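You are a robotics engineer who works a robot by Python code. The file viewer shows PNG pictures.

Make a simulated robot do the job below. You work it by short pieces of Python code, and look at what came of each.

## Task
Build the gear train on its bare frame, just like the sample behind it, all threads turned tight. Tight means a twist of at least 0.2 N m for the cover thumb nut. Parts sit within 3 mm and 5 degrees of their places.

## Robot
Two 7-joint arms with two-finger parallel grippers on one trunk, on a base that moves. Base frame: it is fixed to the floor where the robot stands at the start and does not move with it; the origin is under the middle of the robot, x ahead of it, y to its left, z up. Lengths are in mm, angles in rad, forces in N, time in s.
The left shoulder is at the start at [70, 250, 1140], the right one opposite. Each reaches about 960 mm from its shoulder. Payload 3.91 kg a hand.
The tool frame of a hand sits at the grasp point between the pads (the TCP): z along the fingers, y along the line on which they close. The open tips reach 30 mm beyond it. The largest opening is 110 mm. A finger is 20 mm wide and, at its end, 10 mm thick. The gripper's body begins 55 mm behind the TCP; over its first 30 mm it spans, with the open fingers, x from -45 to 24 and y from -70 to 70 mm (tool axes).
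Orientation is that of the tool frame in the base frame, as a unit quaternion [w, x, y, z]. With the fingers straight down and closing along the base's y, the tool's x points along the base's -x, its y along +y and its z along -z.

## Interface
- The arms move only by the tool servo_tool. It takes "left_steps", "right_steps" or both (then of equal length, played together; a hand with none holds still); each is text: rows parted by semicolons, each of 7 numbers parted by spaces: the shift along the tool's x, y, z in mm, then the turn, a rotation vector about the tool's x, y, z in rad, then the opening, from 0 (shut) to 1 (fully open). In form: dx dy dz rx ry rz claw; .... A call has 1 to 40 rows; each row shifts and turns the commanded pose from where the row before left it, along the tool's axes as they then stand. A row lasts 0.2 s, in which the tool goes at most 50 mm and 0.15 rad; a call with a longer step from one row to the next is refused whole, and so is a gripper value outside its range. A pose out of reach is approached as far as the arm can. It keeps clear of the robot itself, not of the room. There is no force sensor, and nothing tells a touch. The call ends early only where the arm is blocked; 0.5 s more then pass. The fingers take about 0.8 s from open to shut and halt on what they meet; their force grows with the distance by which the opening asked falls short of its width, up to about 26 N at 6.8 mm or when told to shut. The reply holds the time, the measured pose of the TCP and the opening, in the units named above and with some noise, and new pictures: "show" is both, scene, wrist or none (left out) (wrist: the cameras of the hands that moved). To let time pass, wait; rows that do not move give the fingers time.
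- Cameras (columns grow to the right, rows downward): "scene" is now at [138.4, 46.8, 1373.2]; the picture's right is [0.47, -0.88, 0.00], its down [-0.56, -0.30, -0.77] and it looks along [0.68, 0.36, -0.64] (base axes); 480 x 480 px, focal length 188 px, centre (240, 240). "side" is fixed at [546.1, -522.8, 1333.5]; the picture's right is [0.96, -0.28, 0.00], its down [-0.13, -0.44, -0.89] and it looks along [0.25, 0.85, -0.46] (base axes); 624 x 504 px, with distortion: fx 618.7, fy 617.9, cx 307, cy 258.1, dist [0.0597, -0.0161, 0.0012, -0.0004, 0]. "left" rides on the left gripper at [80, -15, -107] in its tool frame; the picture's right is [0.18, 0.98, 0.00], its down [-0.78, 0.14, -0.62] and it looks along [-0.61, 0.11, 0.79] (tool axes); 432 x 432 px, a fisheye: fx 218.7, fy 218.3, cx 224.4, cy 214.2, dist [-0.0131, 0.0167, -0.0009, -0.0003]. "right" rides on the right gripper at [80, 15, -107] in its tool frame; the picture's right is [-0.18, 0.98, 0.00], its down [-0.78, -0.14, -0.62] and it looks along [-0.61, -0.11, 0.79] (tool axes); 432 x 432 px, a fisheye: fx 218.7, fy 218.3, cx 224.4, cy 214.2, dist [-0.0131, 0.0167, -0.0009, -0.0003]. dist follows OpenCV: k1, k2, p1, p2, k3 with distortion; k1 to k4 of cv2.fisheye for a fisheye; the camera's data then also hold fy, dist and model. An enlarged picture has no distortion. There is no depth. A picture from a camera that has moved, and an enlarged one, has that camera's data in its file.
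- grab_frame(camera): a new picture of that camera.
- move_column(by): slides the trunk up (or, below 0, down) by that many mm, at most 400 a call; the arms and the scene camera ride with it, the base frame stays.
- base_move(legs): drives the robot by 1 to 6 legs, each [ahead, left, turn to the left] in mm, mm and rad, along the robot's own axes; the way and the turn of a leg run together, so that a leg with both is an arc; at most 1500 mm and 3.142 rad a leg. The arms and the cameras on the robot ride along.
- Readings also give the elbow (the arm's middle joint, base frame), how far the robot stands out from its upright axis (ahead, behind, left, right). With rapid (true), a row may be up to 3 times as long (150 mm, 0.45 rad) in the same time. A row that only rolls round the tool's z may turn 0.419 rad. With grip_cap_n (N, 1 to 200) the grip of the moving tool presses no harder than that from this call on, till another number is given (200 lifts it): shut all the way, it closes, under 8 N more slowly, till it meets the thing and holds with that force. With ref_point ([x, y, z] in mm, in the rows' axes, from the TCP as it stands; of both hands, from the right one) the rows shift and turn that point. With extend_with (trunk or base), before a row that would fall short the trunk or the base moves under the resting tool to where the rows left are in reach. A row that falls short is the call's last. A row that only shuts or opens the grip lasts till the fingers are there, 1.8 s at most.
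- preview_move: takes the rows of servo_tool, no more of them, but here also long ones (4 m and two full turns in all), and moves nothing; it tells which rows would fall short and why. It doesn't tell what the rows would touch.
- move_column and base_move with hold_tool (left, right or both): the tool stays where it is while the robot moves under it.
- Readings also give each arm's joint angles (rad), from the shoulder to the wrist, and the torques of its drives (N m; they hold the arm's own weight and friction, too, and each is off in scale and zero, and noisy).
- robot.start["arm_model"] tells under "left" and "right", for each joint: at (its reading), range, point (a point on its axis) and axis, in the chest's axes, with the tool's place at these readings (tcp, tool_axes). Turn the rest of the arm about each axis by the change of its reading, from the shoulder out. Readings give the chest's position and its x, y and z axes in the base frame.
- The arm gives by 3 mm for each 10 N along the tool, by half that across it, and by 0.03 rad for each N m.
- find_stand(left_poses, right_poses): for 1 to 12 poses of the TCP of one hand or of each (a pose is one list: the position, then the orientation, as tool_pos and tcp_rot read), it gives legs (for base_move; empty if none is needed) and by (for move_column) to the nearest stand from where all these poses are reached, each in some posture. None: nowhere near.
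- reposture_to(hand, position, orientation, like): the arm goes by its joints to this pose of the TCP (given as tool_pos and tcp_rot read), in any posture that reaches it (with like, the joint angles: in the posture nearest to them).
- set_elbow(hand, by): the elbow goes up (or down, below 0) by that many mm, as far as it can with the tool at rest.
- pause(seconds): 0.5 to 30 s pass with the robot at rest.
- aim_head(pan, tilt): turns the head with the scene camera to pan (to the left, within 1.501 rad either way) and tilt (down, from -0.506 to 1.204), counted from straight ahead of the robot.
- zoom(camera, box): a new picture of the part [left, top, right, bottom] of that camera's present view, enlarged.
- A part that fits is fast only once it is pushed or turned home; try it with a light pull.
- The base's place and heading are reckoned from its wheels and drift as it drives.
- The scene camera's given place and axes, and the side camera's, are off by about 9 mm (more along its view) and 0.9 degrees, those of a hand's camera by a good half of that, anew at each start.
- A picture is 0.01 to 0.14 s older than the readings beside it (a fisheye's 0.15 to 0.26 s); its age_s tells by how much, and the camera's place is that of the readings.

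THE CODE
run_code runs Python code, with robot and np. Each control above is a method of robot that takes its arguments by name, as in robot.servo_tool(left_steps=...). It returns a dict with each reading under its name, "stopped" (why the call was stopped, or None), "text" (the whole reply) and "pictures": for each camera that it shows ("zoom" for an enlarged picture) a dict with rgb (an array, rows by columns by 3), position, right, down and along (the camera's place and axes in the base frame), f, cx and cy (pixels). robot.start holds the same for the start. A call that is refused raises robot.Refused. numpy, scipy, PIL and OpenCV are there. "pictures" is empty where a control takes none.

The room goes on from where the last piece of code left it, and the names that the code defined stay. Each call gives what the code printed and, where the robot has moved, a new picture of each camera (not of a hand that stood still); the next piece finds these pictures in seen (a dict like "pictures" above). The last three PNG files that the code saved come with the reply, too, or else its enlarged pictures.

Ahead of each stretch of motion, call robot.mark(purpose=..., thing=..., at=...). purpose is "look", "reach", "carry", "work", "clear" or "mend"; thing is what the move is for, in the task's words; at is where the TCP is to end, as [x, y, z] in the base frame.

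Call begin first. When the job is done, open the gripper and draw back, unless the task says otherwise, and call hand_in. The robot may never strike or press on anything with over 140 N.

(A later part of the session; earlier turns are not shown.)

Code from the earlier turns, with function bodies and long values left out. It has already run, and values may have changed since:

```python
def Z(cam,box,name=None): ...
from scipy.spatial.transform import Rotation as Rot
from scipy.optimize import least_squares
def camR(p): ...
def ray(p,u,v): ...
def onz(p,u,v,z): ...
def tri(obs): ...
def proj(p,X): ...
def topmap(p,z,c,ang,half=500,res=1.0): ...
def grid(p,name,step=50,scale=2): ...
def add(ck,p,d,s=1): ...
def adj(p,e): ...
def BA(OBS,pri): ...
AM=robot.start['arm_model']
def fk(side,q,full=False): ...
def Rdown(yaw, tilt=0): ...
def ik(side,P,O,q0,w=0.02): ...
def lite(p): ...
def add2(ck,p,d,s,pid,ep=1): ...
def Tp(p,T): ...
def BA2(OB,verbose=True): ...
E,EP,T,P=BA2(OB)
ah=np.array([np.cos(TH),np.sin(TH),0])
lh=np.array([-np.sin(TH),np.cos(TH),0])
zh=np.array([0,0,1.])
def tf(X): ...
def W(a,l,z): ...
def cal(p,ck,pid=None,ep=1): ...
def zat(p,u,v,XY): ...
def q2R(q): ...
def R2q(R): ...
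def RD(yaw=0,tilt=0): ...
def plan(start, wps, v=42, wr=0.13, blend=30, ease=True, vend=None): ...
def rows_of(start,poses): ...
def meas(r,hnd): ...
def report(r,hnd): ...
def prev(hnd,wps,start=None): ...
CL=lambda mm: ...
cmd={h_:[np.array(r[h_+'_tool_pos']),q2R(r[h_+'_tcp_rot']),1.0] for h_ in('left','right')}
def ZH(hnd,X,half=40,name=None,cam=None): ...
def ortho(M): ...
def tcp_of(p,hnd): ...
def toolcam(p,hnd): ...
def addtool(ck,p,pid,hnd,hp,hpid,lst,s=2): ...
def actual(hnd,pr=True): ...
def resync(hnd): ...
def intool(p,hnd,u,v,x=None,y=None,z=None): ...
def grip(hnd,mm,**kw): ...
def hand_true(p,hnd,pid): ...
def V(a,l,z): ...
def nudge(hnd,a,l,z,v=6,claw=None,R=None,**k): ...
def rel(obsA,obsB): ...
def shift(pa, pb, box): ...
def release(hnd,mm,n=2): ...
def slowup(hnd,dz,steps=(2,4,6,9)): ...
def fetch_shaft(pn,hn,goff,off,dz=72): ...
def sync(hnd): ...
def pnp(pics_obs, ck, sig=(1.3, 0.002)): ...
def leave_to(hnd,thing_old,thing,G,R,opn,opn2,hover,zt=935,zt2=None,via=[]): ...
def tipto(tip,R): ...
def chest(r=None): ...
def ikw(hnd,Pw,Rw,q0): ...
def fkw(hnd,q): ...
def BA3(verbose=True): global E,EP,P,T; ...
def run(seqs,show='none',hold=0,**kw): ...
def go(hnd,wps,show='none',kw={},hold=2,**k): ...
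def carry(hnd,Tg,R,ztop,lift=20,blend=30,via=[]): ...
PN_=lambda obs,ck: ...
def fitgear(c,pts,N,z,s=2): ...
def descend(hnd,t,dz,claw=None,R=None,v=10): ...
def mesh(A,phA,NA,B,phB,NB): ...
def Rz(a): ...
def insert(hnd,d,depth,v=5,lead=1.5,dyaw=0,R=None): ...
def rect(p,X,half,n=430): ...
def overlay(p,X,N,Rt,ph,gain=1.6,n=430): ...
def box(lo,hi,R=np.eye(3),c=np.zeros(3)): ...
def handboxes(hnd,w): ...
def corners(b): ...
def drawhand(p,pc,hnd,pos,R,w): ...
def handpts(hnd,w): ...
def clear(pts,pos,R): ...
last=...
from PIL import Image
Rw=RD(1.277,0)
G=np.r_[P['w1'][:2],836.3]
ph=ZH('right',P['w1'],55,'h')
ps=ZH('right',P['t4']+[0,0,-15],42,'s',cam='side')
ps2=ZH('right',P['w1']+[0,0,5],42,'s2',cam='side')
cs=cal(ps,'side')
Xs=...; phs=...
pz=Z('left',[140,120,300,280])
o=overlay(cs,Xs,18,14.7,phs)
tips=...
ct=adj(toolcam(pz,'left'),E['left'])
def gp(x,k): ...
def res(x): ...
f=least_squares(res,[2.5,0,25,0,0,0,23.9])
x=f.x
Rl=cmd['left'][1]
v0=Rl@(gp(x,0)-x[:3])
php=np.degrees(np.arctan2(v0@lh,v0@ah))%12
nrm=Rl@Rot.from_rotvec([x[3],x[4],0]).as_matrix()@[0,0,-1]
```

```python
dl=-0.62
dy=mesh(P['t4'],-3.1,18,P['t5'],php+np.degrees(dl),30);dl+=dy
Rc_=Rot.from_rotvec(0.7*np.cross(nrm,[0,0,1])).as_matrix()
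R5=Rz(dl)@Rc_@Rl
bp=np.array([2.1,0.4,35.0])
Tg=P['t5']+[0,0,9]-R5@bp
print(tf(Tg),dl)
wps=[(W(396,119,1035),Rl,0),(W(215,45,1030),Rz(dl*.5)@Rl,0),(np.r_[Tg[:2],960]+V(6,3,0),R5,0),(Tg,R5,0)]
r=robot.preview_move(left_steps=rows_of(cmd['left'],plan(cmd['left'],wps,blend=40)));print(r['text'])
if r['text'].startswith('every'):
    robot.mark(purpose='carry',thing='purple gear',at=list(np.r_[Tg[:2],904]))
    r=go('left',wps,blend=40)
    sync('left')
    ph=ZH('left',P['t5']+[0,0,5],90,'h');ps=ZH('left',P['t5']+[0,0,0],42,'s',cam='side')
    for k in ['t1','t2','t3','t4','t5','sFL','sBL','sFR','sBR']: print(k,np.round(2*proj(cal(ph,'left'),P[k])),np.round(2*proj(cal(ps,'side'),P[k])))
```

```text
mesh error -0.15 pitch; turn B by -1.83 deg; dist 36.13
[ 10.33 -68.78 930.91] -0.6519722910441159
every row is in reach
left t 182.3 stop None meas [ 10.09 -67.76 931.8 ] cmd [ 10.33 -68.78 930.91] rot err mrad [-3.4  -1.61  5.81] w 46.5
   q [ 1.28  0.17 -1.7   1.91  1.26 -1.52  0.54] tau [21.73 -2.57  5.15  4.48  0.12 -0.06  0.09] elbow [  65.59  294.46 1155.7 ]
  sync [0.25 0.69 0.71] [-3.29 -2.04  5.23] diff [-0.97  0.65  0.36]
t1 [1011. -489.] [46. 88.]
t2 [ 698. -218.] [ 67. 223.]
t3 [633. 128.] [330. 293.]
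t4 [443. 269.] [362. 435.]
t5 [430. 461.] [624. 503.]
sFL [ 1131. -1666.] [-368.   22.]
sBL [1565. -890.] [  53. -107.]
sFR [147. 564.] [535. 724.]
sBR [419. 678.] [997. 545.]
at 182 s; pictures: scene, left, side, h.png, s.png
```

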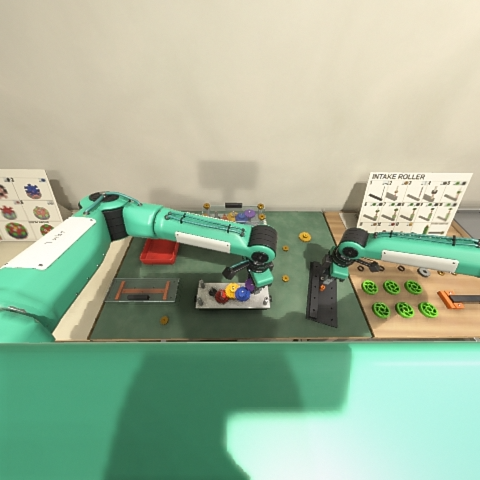

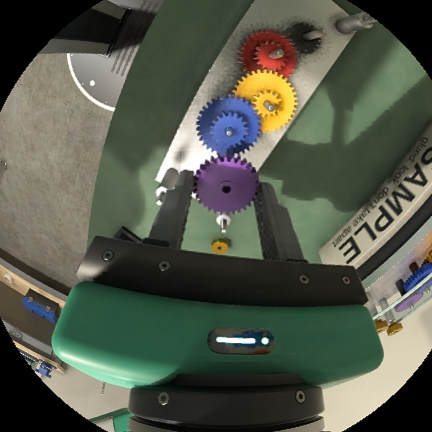

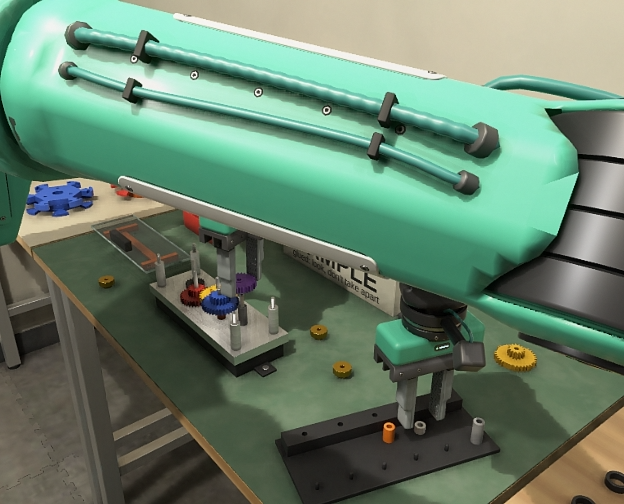

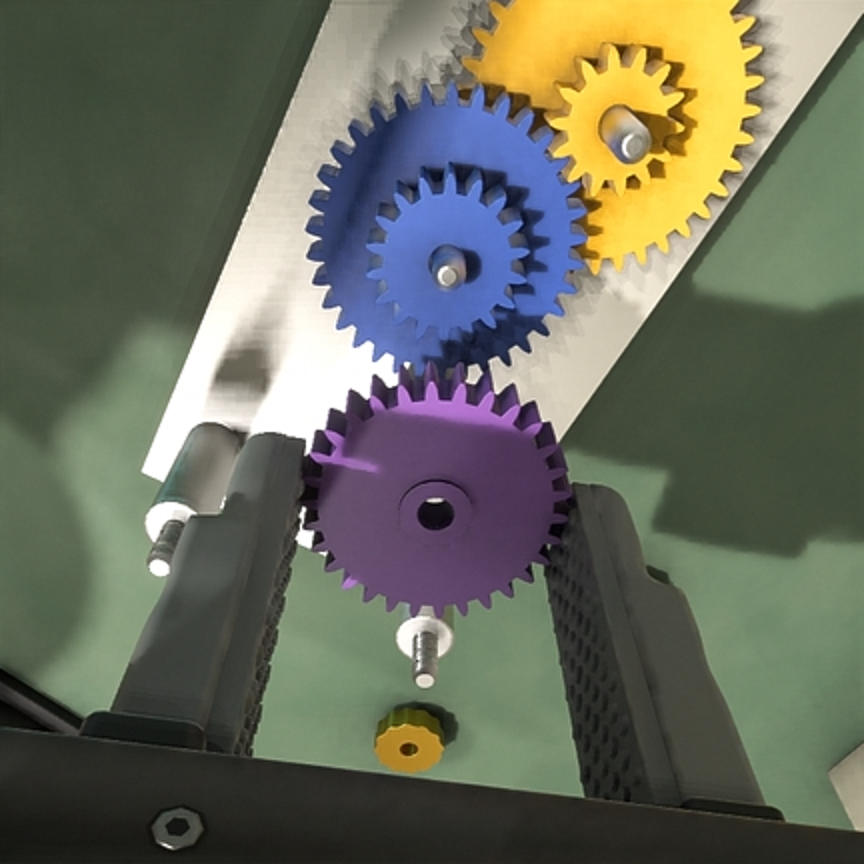

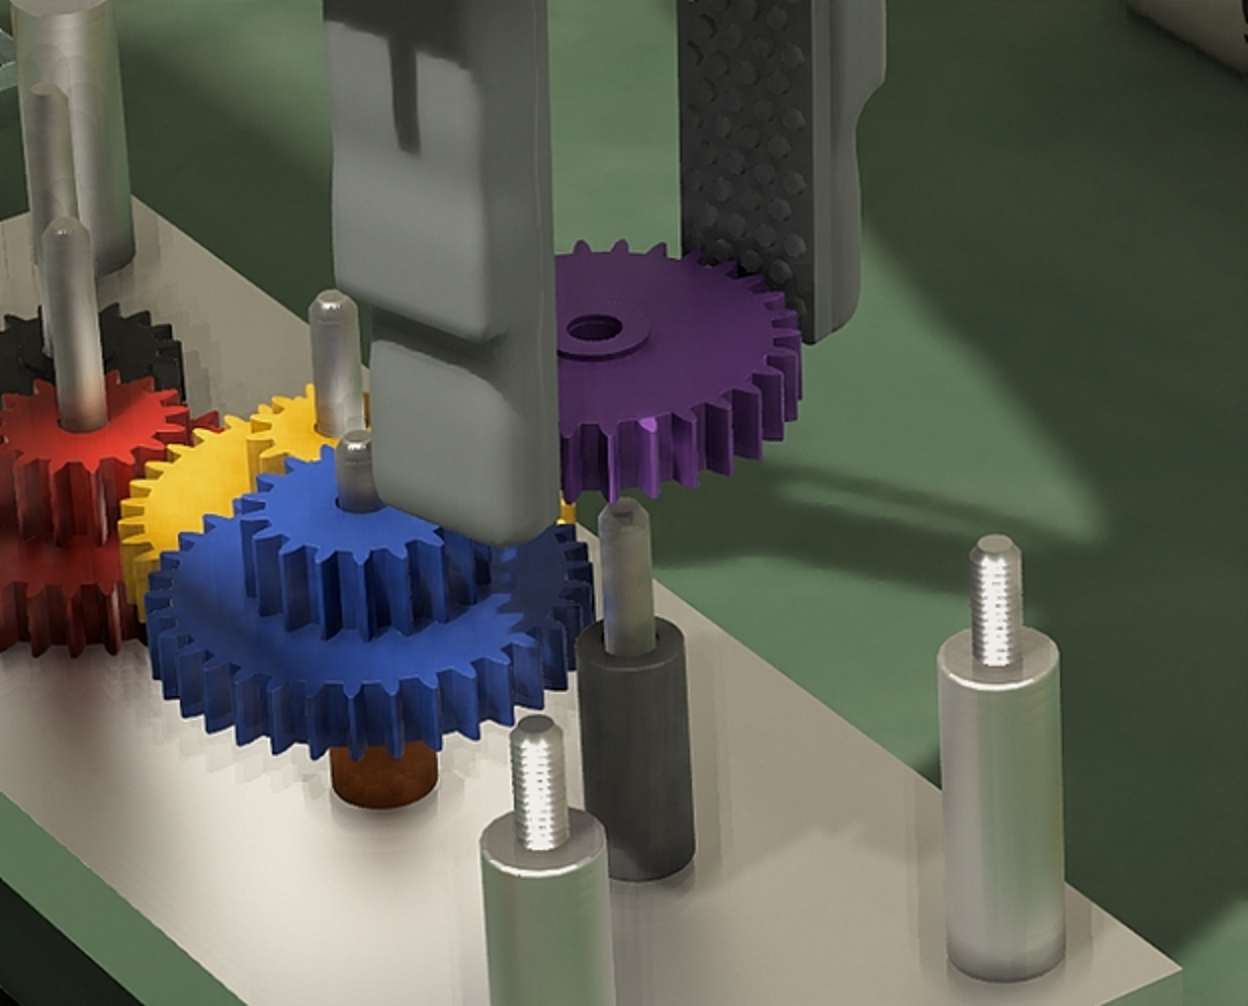

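```python
cs=cal(ps,'side')
t4n=P['t4']+V(-0.7,0.4,0)
e=pnp([(ph,P['t3'],633/2,145/2),(ph,t4n,447.5/2,274/2),(ph,P['sFR'],158.5/2,568/2),(ph,P['sBR'],425/2,681/2)],'left',(2.0,.004))
ch=adj(ph,e)
X,err=tri([(ch,435.5/2,512.5/2),(cs,594/2,327.5/2)])
print(tf(X),err,'d',tf(X)-tf(P['t5']))
Xp,php2=fitgear(ch,[(432,388),(461,388),(489,395),(515,407),(537,426),(553,447),(563,472),(568,500),(553,547),(536,572)[:2],(513,595),(489,609),(464,615),(438,618),(412,616),(387,612),(364,602),(344,588),(325,571),(312,549),(305,527),(316,459),(330,434),(351,414),(376,400),(403,391)],30,X[2]-1)
Xs,phs2=fitgear(ch,[(451,177),(477,181),(499,193),(516,211),(527,234),(530,257),(526,281),(515,304),(497,322),(474,334),(447,339),(422,335),(400,325),(381,307),(369,284),(366,259),(370,232),(381,207),(399,191),(423,180)][:0]+[(451,177),(478,181),(501,194),(518,213),(528,236),(529,261),(520,287),(505,311),(478,330),(449,338),(420,335),(395,322),(376,303),(367,277),(367,250),(377,221),(396,196),(422,181)],18,878.4)
Image.fromarray(np.hstack([overlay(ch,Xp,30,23.8,php2),overlay(ch,Xs,18,14.6,phs2),overlay(ch,Xs,18,14.6,-3.1)])).save('o.png')
```

```text
pnp [-0.91 -0.28 -3.29] [-2.54  1.44 -0.58] res [ 0.57 -0.6  -0.28  0.95 -0.21  0.17 -0.27 -0.59]
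[  8.01 -63.18 909.96] [0.2 0.2] d [-1.45  2.42 22.96]
  gear [  8.01 -63.76 908.96] R 23.27 rms 0.30 phase 0.77 (pitch 12.00, coh 0.82)
  gear [ -6.89 -32.43 878.4 ] R 14.40 rms 0.38 phase -0.31 (pitch 20.00, coh 0.44)
at 182 s; pictures: o.png
```

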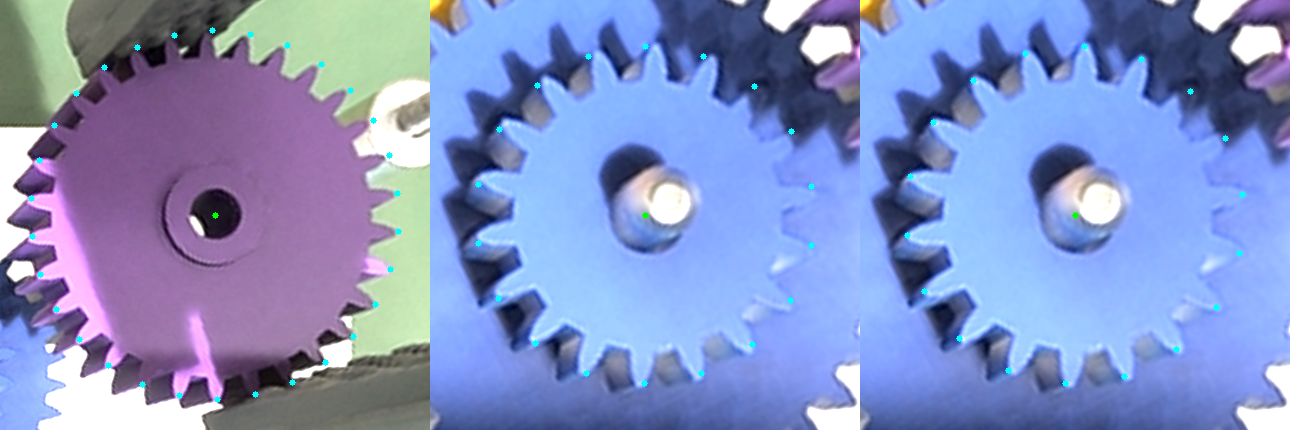

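```python
Xq,phq=fitgear(cs,[(581,241),(622,240),(661,244),(698,252),(733,262),(762,276),(785,294),(799,315),(802,338),(797,360),(781,380),(757,398),(727,412),(692,421),(653,428),(612,431),(571,431)],30,X[2]-1)
# from the rigid hand-camera-to-gear vector
cc=camR(ct)@(np.array([2.13,0.58,24.96])-ct['position']);Xh=np.array(ch['position'])+camR(ch).T@cc;print(tf(Xh))
for z in (906,907,908,909,910): print(z,tf(onz(cs,594/2,327.5/2,z))-tf(P['t5']),tf(onz(ch,435.5/2,512.5/2,z))-tf(P['t5']))
print(tf(onz(cs,624/2,503/2,887)))
```

```text
gear [  9.28 -64.22 908.96] R 22.71 rms 0.49 phase -3.66 (pitch 12.00, coh 0.19)
[  8.37 -63.89 908.85]
906 [ 2.48  8.52 19.  ] [-0.48  0.53 19.  ]
907 [ 1.54  6.99 20.  ] [-0.77  1.03 20.  ]
908 [ 0.6   5.46 21.  ] [-1.06  1.52 21.  ]
909 [-0.34  3.94 22.  ] [-1.34  2.02 22.  ]
910 [-1.28  2.41 23.  ] [-1.63  2.52 23.  ]
[  9.53 -65.59 887.  ]
at 182 s; pictures: none, as the robot has not moved
```

```python
r=insert('left',(-1.3,2.2,12.6),6.8,v=4,lead=3.0)
ph=ZH('left',P['t5'],55,'h');ps=ZH('left',P['t5']+[0,0,-5],36,'s',cam='side')
print(2*proj(cal(ps,'side'),np.r_[P['t5'][:2],890.2]))
```

```text
left t 184.0 stop None meas [ 10.93 -72.18 910.2 ] cmd [ 11.88 -70.29 912.22] rot err mrad [-0.13  0.44 -1.24] w 46.5
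   q [ 1.25  0.16 -1.72  1.88  1.23 -1.5   0.52] tau [21.37 -2.66  4.83  5.24  0.04 -0.15  0.14] elbow [  62.42  288.62 1144.1 ]
[619.26 432.59]
at 184 s; pictures: scene, left, side, h.png, s.png
```

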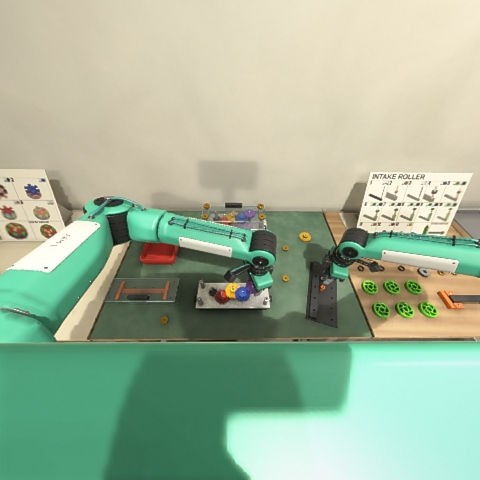

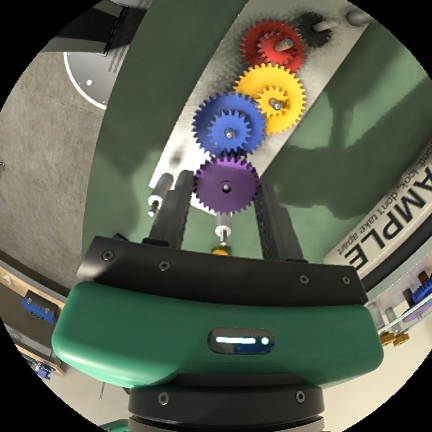

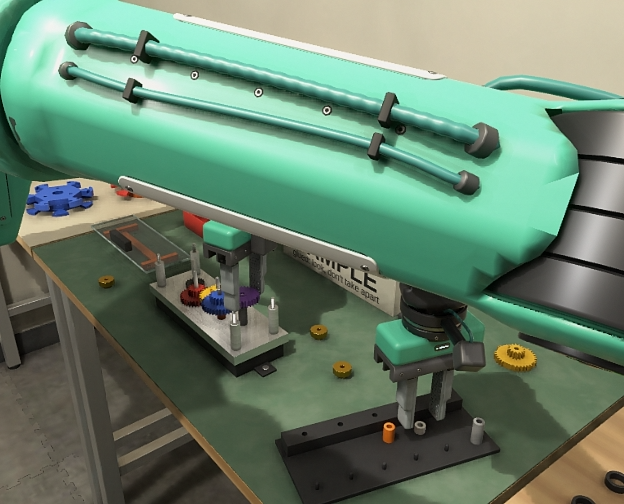

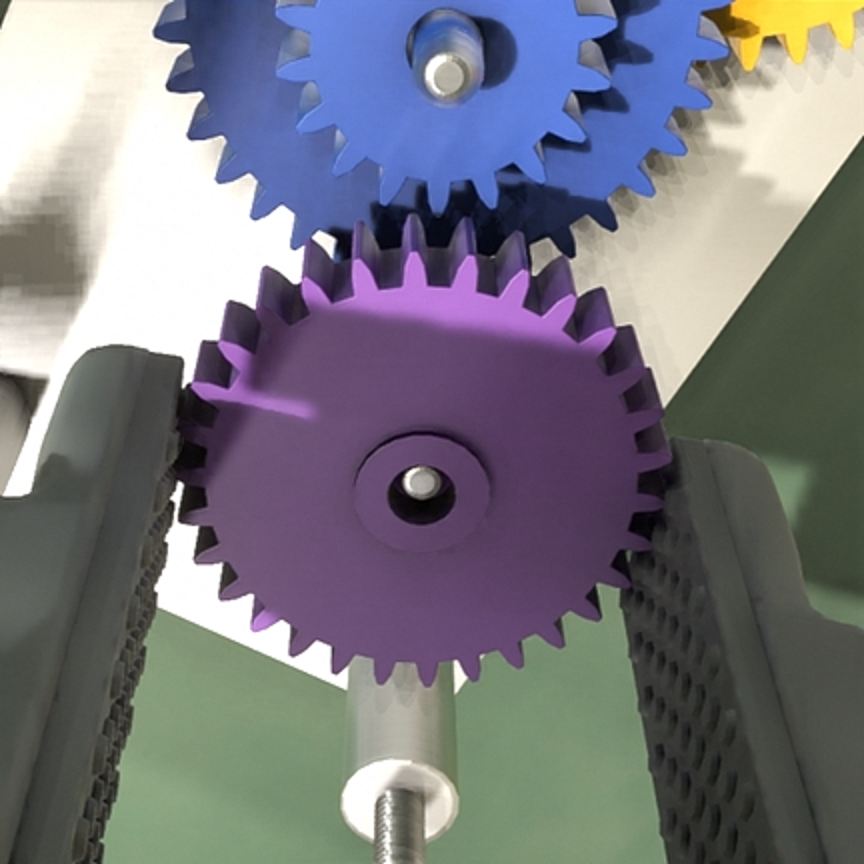

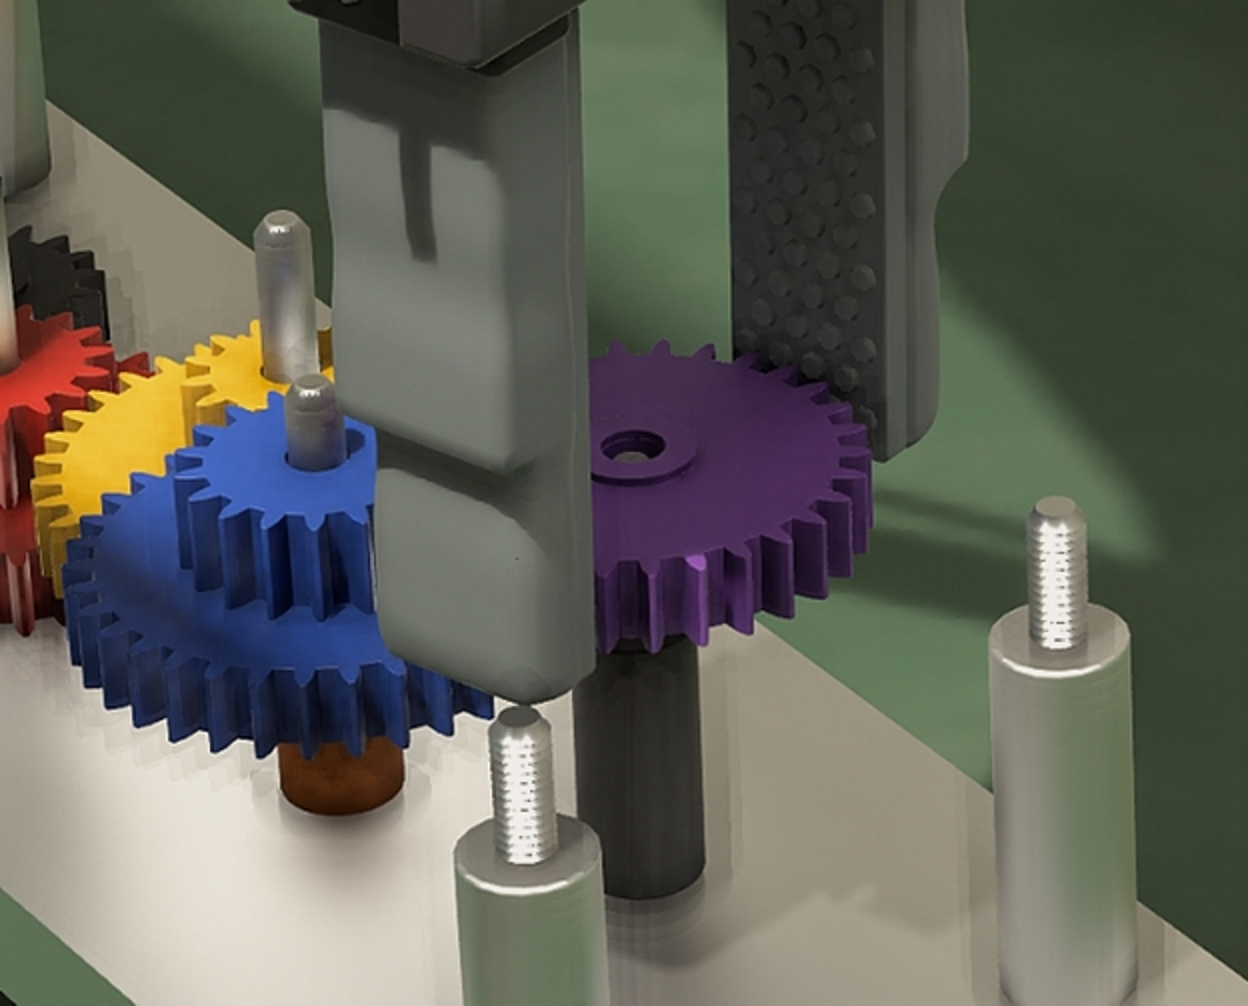

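```python
r=nudge('left',-0.6,0.6,-10.3,v=3.5)
ph=ZH('left',P['t5'],55,'h');ps=ZH('left',P['t5']+[0,0,-5],36,'s',cam='side')
print(2*proj(cal(ps,'side'),np.r_[P['t5'][:2],878.4]))
```

```text
left t 185.5 stop None meas [ 11.53 -72.31 900.1 ] cmd [ 11.28 -69.69 901.92] rot err mrad [-0.13  0.44 -1.24] w 46.5
   q [ 1.24  0.16 -1.74  1.86  1.21 -1.49  0.52] tau [20.66 -3.65  4.04  4.86  0.09 -0.12  0.12] elbow [  58.33  289.7  1141.4 ]
[624.48 533.49]
at 186 s; pictures: scene, left, side, h.png, s.png
```

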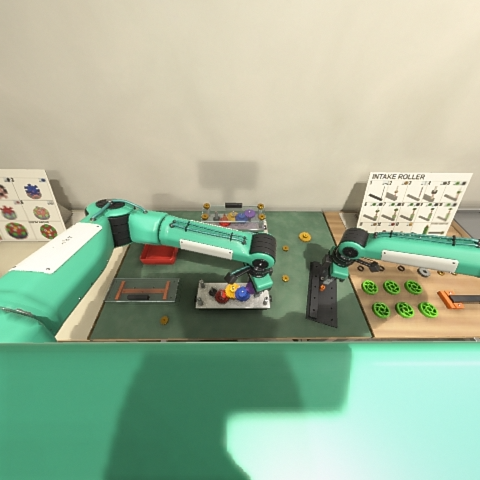

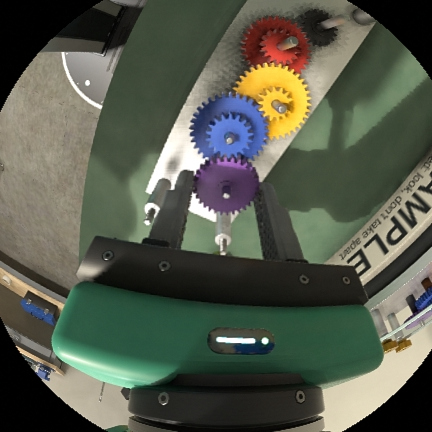

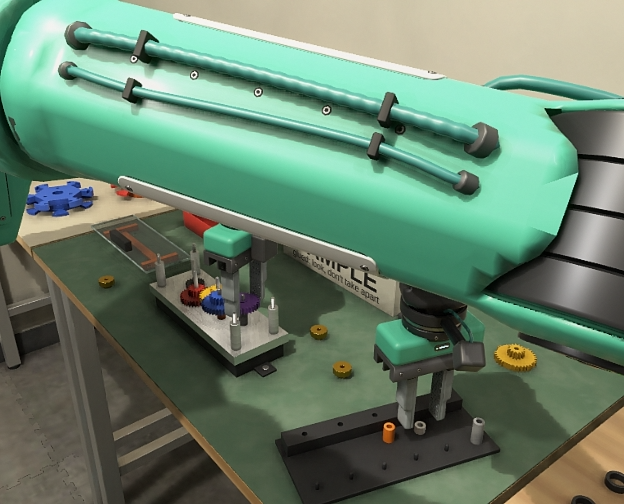

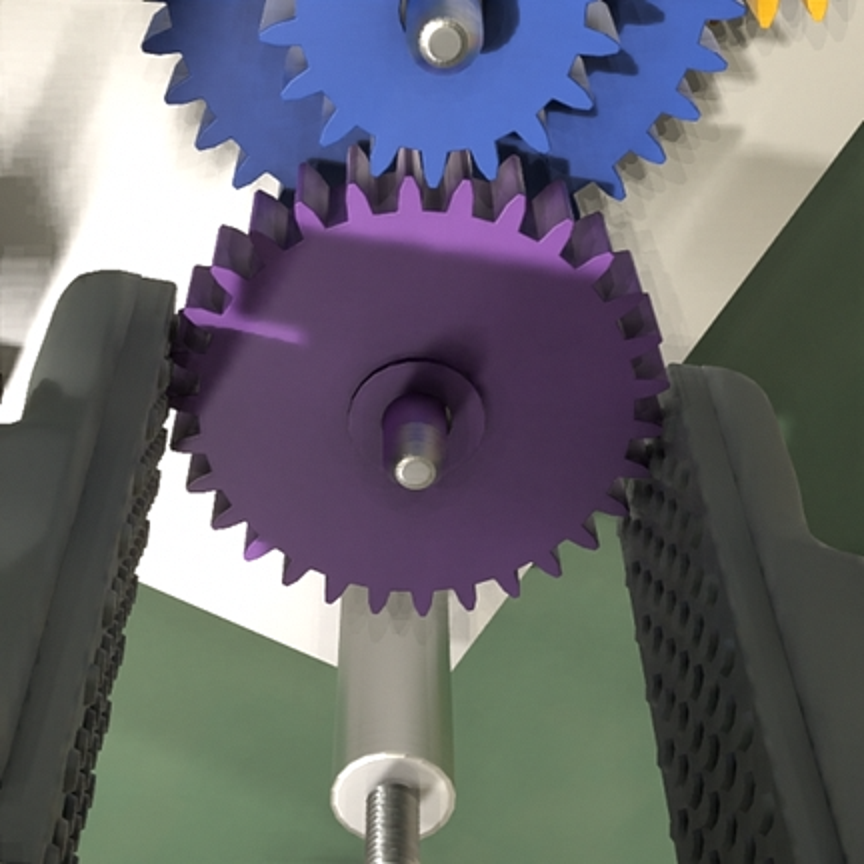

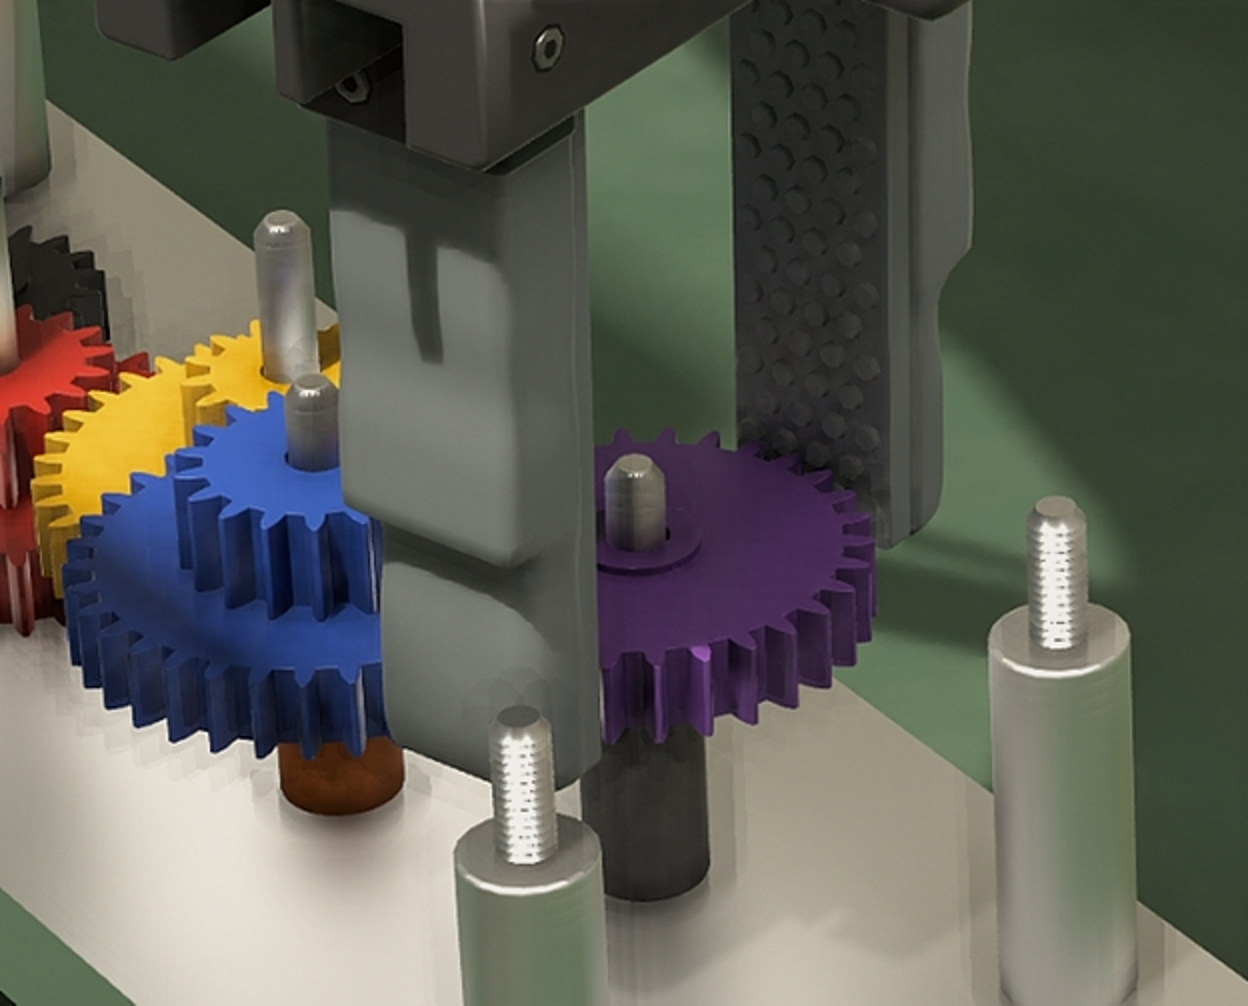

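```python
pc1=ZH('left',W(45,340,815),50,'c1',cam='side');pc2=ZH('left',W(45,340,815),45,'c2',cam='scene')
pc3=ZH('left',W(290,0,950),40,'c3',cam='scene')
```

```text
at 186 s; pictures: c1.png, c2.png, c3.png
```

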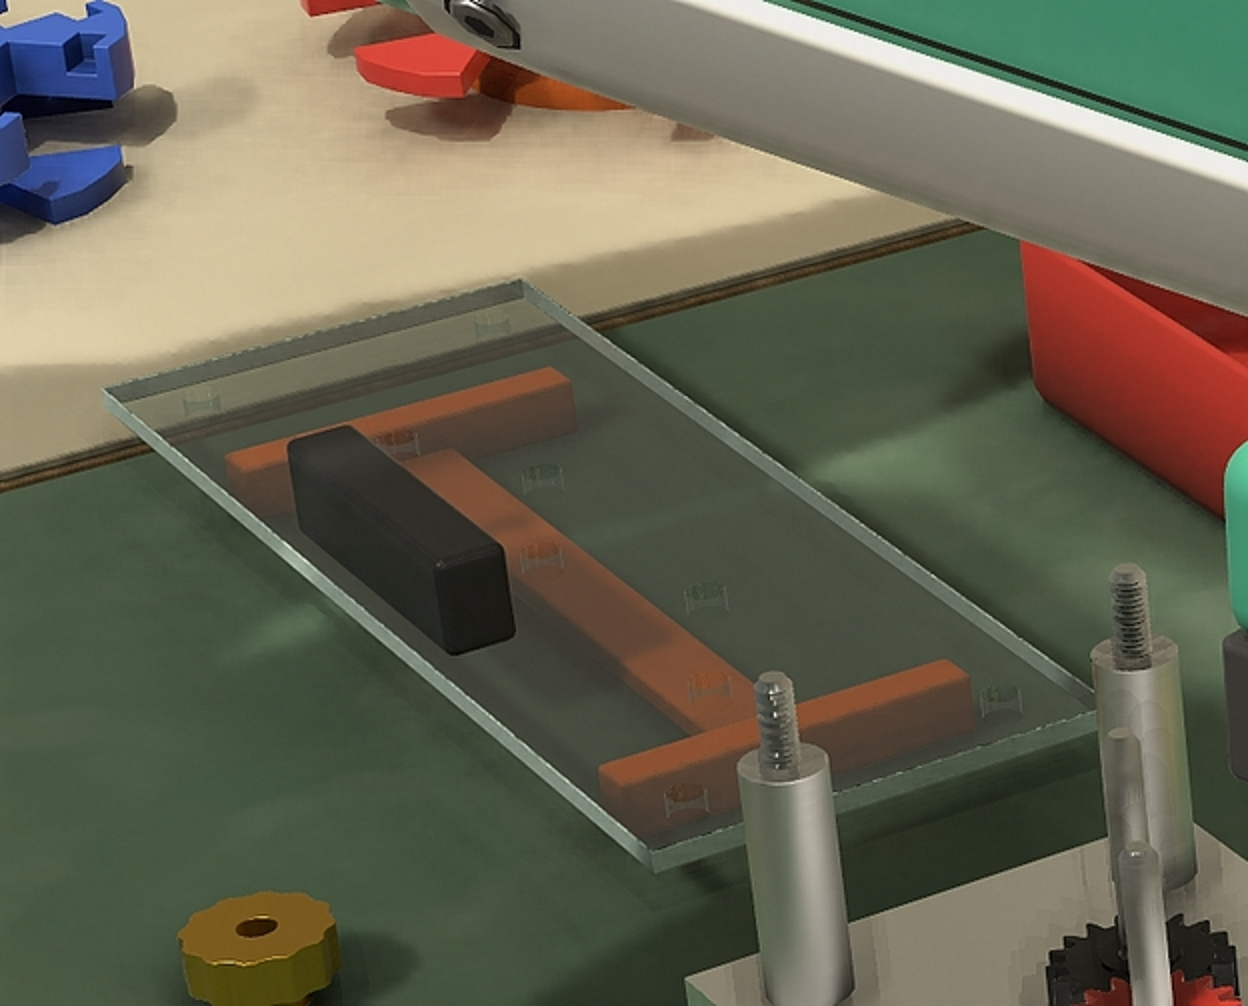

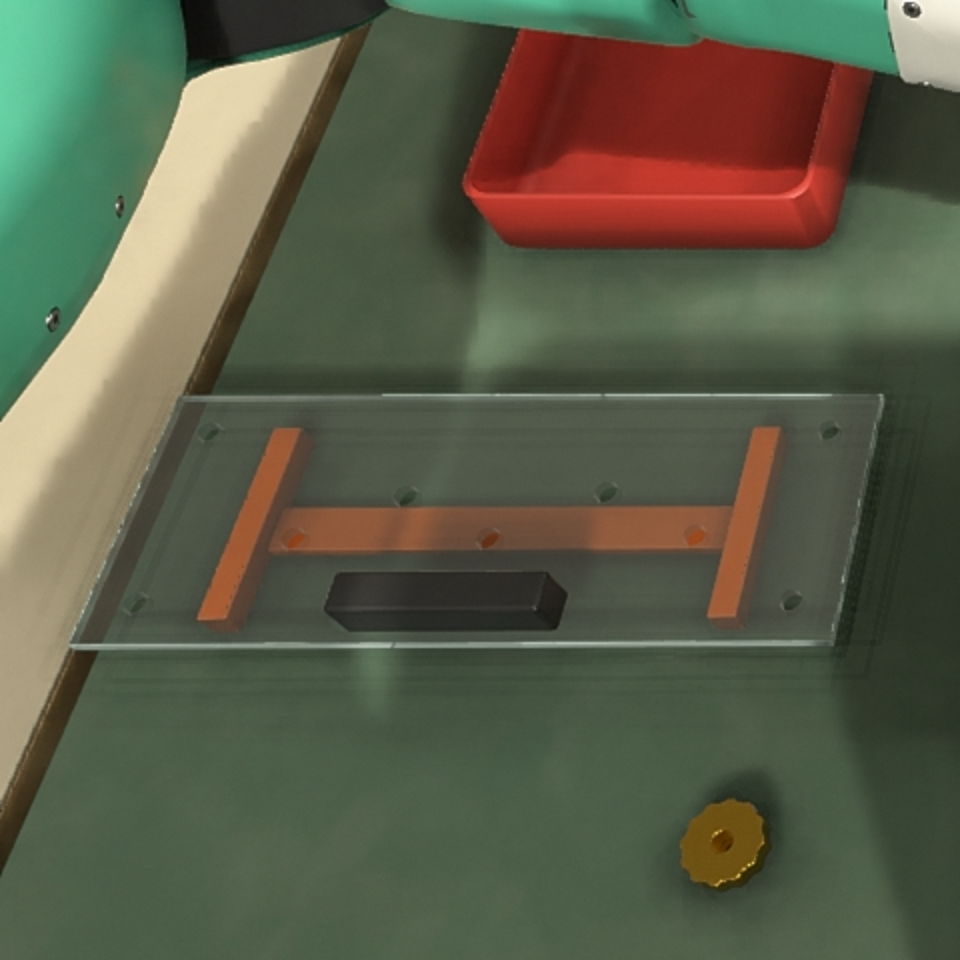

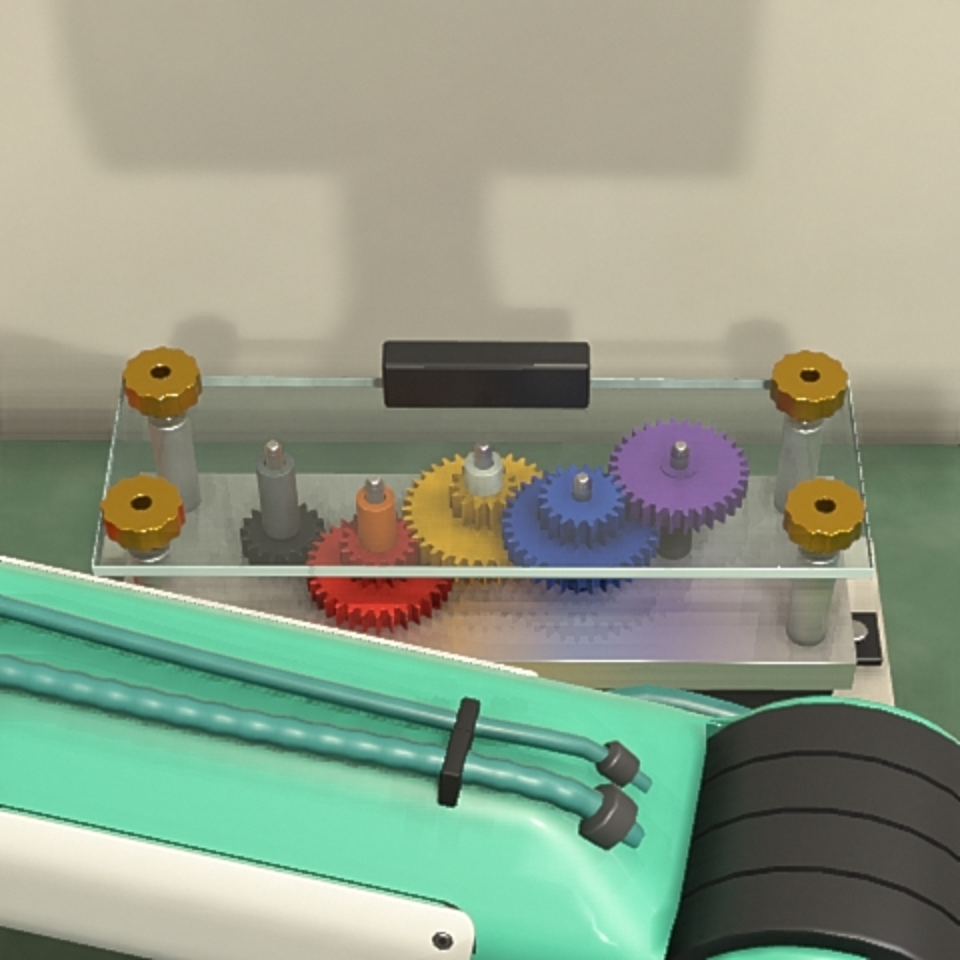

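```python
c1=cal(pc1,'side');c2=cal(pc2,'scene')
ob={'kFL':((104,391),(70,647)),'kBL':((523,282),(184,397)),'kFR':((651,855),(833,643)),
'oFL':((201,398),(135,602)),'oBL':((492,319),(208,430)),'oFR':((686,793),(790,599)),'oBR':((1000,693),(829,428)),
'q5':((398,437),(294,537)),'q4':((543,471),(404,494)),'q3':((542,550),(487,537)),'q2':((706,590),(606,491)),'q1':((709,680),(695,535)),
'dFL':((288,440),(324,606)),'dBL':((350,425),(336,573)),'dFR':((437,565),(540,608)),'dBR':((502,545),(548,572)),'nL':((257,926),(721,840))}
CV={}
for k,(a_,b_) in ob.items():
    X,er=tri([(c1,a_[0]/2,a_[1]/2),(c2,b_[0]/2,b_[1]/2)]);CV[k]=X;print(k,tf(X),er)
cen=np.mean([CV[k] for k in['oFL','oBL','oFR','oBR']],0);print('centre',tf(cen))
cen0=np.mean([P[k] for k in['sFL','sBL','sFR','sBR']],0);print('frame centre',tf(cen0))
for k,j in [('oFL','sBR'),('oBL','sFR'),('oFR','sBL'),('oBR','sFL')]+[('q%d'%i,'t%d'%i) for i in range(1,6)]: print(k,-(tf(CV[k])-tf(cen))[:2],j,(tf(P[j])-tf(cen0))[:2])
print('handle',tf(np.mean([CV[k] for k in['dFL','dBL','dFR','dBR']],0))-tf(cen))
```

```text
kFL [-11.99 457.22 812.71] [0.5 0.5]
kBL [ 77.89 455.89 813.26] [0. 0.]
kFR [-13.12 206.11 814.46] [0. 0.]
oFL [  2.71 442.5  812.51] [0.1 0.1]
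oBL [ 65.03 442.56 812.96] [0.1 0.1]
oFR [  1.98 223.6  814.36] [0. 0.]
oBR [ 63.93 223.13 814.92] [0.3 0.3]
q5 [ 24.7  397.13 814.07] [0.1 0.1]
q4 [ 40.42 365.2  813.81] [0. 0.]
q3 [ 24.63 331.66 814.06] [0.1 0.1]
q2 [ 40.94 295.49 814.61] [0.1 0.1]
q1 [ 24.62 260.77 814.71] [0. 0.]
dFL [ -7.57 366.77 833.74] [0.4 0.4]
dBL [  4.33 367.14 833.14] [0.2 0.2]
dFR [ -8.84 296.59 834.52] [0.3 0.3]
dBR [  3.79 297.62 834.24] [0.1 0.1]
nL [-74.68 229.38 811.52] [0. 0.]
centre [ 33.41 332.95 813.69]
frame centre [  0.49  -1.4  894.04]
oFL [  30.7  -109.55] sBR [  31.06 -108.59]
oBL [ -31.62 -109.61] sFR [ -31.37 -108.64]
oFR [ 31.44 109.34] sBL [ 31.21 108.74]
oBR [-30.52 109.82] sFL [-30.9  108.49]
q1 [ 8.8  72.18] t1 [ 8.37 71.19]
q2 [-7.53 37.45] t2 [-8.13 36.38]
q3 [8.79 1.29] t3 [8.5 0.9]
q4 [ -7.01 -32.26] t4 [ -6.72 -31.65]
q5 [  8.71 -64.18] t5 [  8.97 -64.2 ]
handle [-35.49  -0.92  20.22]
at 186 s; pictures: none, as the robot has not moved
```

```python
HD=np.mean([CV[k] for k in['dFL','dBL','dFR','dBR']],0)
ax=(CV['oFL']+CV['oBL']-CV['oFR']-CV['oBR']);cyaw=np.arctan2(-(ax@ah),ax@lh);print('cover yaw',cyaw)
ax0=(P['sFL']+P['sBL']-P['sFR']-P['sBR']);fyaw=np.arctan2(-(ax0@ah),ax0@lh);print('frame yaw',fyaw)
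Rcv=RD(np.pi/2+cyaw,0);Gc=np.r_[HD[:2],846.]
c=cmd['left']
wps=[(np.r_[c[0][:2],950],c[1],CL(54)),(W(5,130,955),RD(0.1,0),CL(44)),(np.r_[Gc[:2],925],Rcv,CL(34)),(Gc+[0,0,31],Rcv,CL(34))]
pl=plan(c,wps);print(len(pl))
print(robot.preview_move(left_steps=rows_of(c,pl))['text'])
q=np.array(last['left_joint angles'])
for p_,R_,_ in pl[::3]+[pl[-1]]:
    q,er=ikw('left',p_,R_,q);print(np.round(tf(p_)),np.round(q,2),round(er,2))
print(np.array(AM['left']['range']))
```

```text
cover yaw -0.004182098566417103
frame yaw -0.0014287580466032133
27
every row is in reach
[ 11. -70. 918.] [ 1.26  0.17 -1.71  1.88  1.24 -1.51  0.52] 0.0
[ 10. -33. 951.] [ 1.28  0.27 -1.66  2.    1.27 -1.56  0.76] 0.0
[  8.  23. 952.] [ 1.25  0.43 -1.62  2.11  1.24 -1.57  1.08] 0.0
[  7.  80. 954.] [ 1.21  0.59 -1.59  2.2   1.21 -1.57  1.38] 0.0
[  5. 135. 954.] [ 1.17  0.76 -1.55  2.27  1.19 -1.56  1.66] 0.0
[  3. 187. 947.] [ 1.12  0.91 -1.51  2.31  1.16 -1.53  1.91] 0.0
[  1. 239. 939.] [ 1.07  1.06 -1.48  2.32  1.15 -1.47  2.16] 0.0
[ -1. 291. 931.] [ 1.03  1.21 -1.46  2.3   1.16 -1.4   2.39] 0.0
[ -2. 332. 907.] [ 0.97  1.29 -1.47  2.25  1.14 -1.31  2.58] 0.0
[ -2. 332. 877.] [ 0.93  1.26 -1.5   2.21  1.08 -1.26  2.58] 0.0
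[[-1.15  2.97]
 [-0.4   2.57]
 [-2.57  2.57]
 [ 0.03  2.51]
 [-2.86  2.86]
 [-2.01  2.01]
 [-3.    3.  ]]
at 186 s; pictures: scene, side
```

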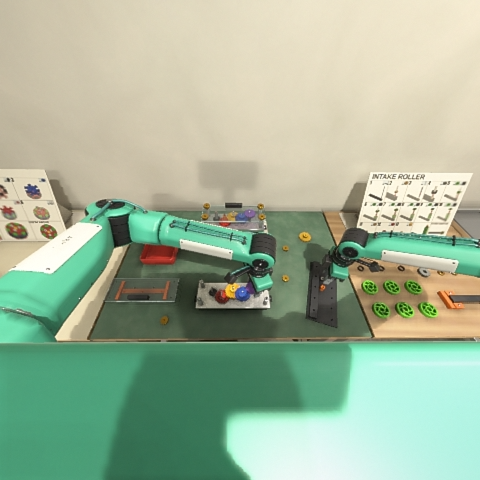

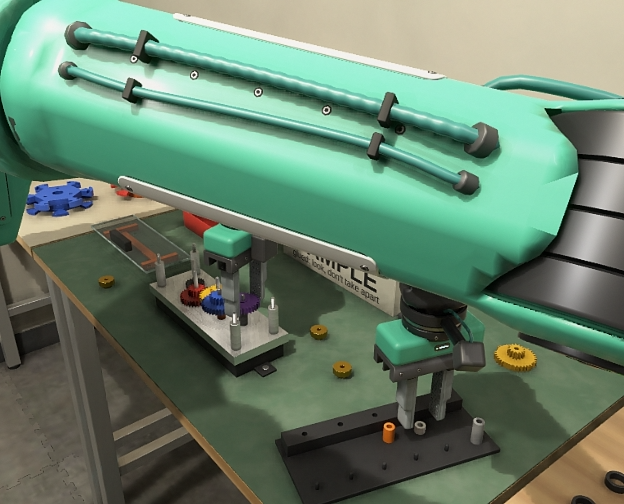

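```python
robot.mark(purpose='clear',thing='purple gear',at=list(np.r_[cmd['left'][0][:2],950]))
grip('left',55)
robot.mark(purpose='reach',thing='cover',at=list(Gc))
wps[0]=(wps[0][0],wps[0][1],CL(55))
r=go('left',wps,blend=25)
sync('left')
ps=ZH('left',P['t4']+[0,0,-15],50,'s',cam='side')
pr=ZH('right',P['w1'],55,'h')
```

```text
left t 186.1 stop None meas [ 11.13 -71.4  900.1 ] cmd [ 11.28 -69.69 901.92] rot err mrad [-0.13  0.44 -1.24] w 55.5
   q [ 1.24  0.16 -1.74  1.86  1.21 -1.49  0.52] tau [20.85 -3.31  4.98  5.39  0.04 -0.1   0.12] elbow [  59.54  289.22 1138.2 ]
left t 193.0 stop None meas [ -2.27 329.   876.2 ] cmd [ -2.07 332.03 877.  ] rot err mrad [-1.12  1.66 -6.44] w 34.5
   q [ 0.91  1.26 -1.48  2.22  1.07 -1.27  2.6 ] tau [12.03  6.64  3.25  5.93 -0.08 -0.13  0.17] elbow [-198.97  620.5  1185.4 ]
  sync [ 0.23 -3.77 -1.47] [-0.91  1.04 -5.54] diff [-0.86  1.48  1.35]
at 193 s; pictures: scene, left, side, s.png, h.png
```

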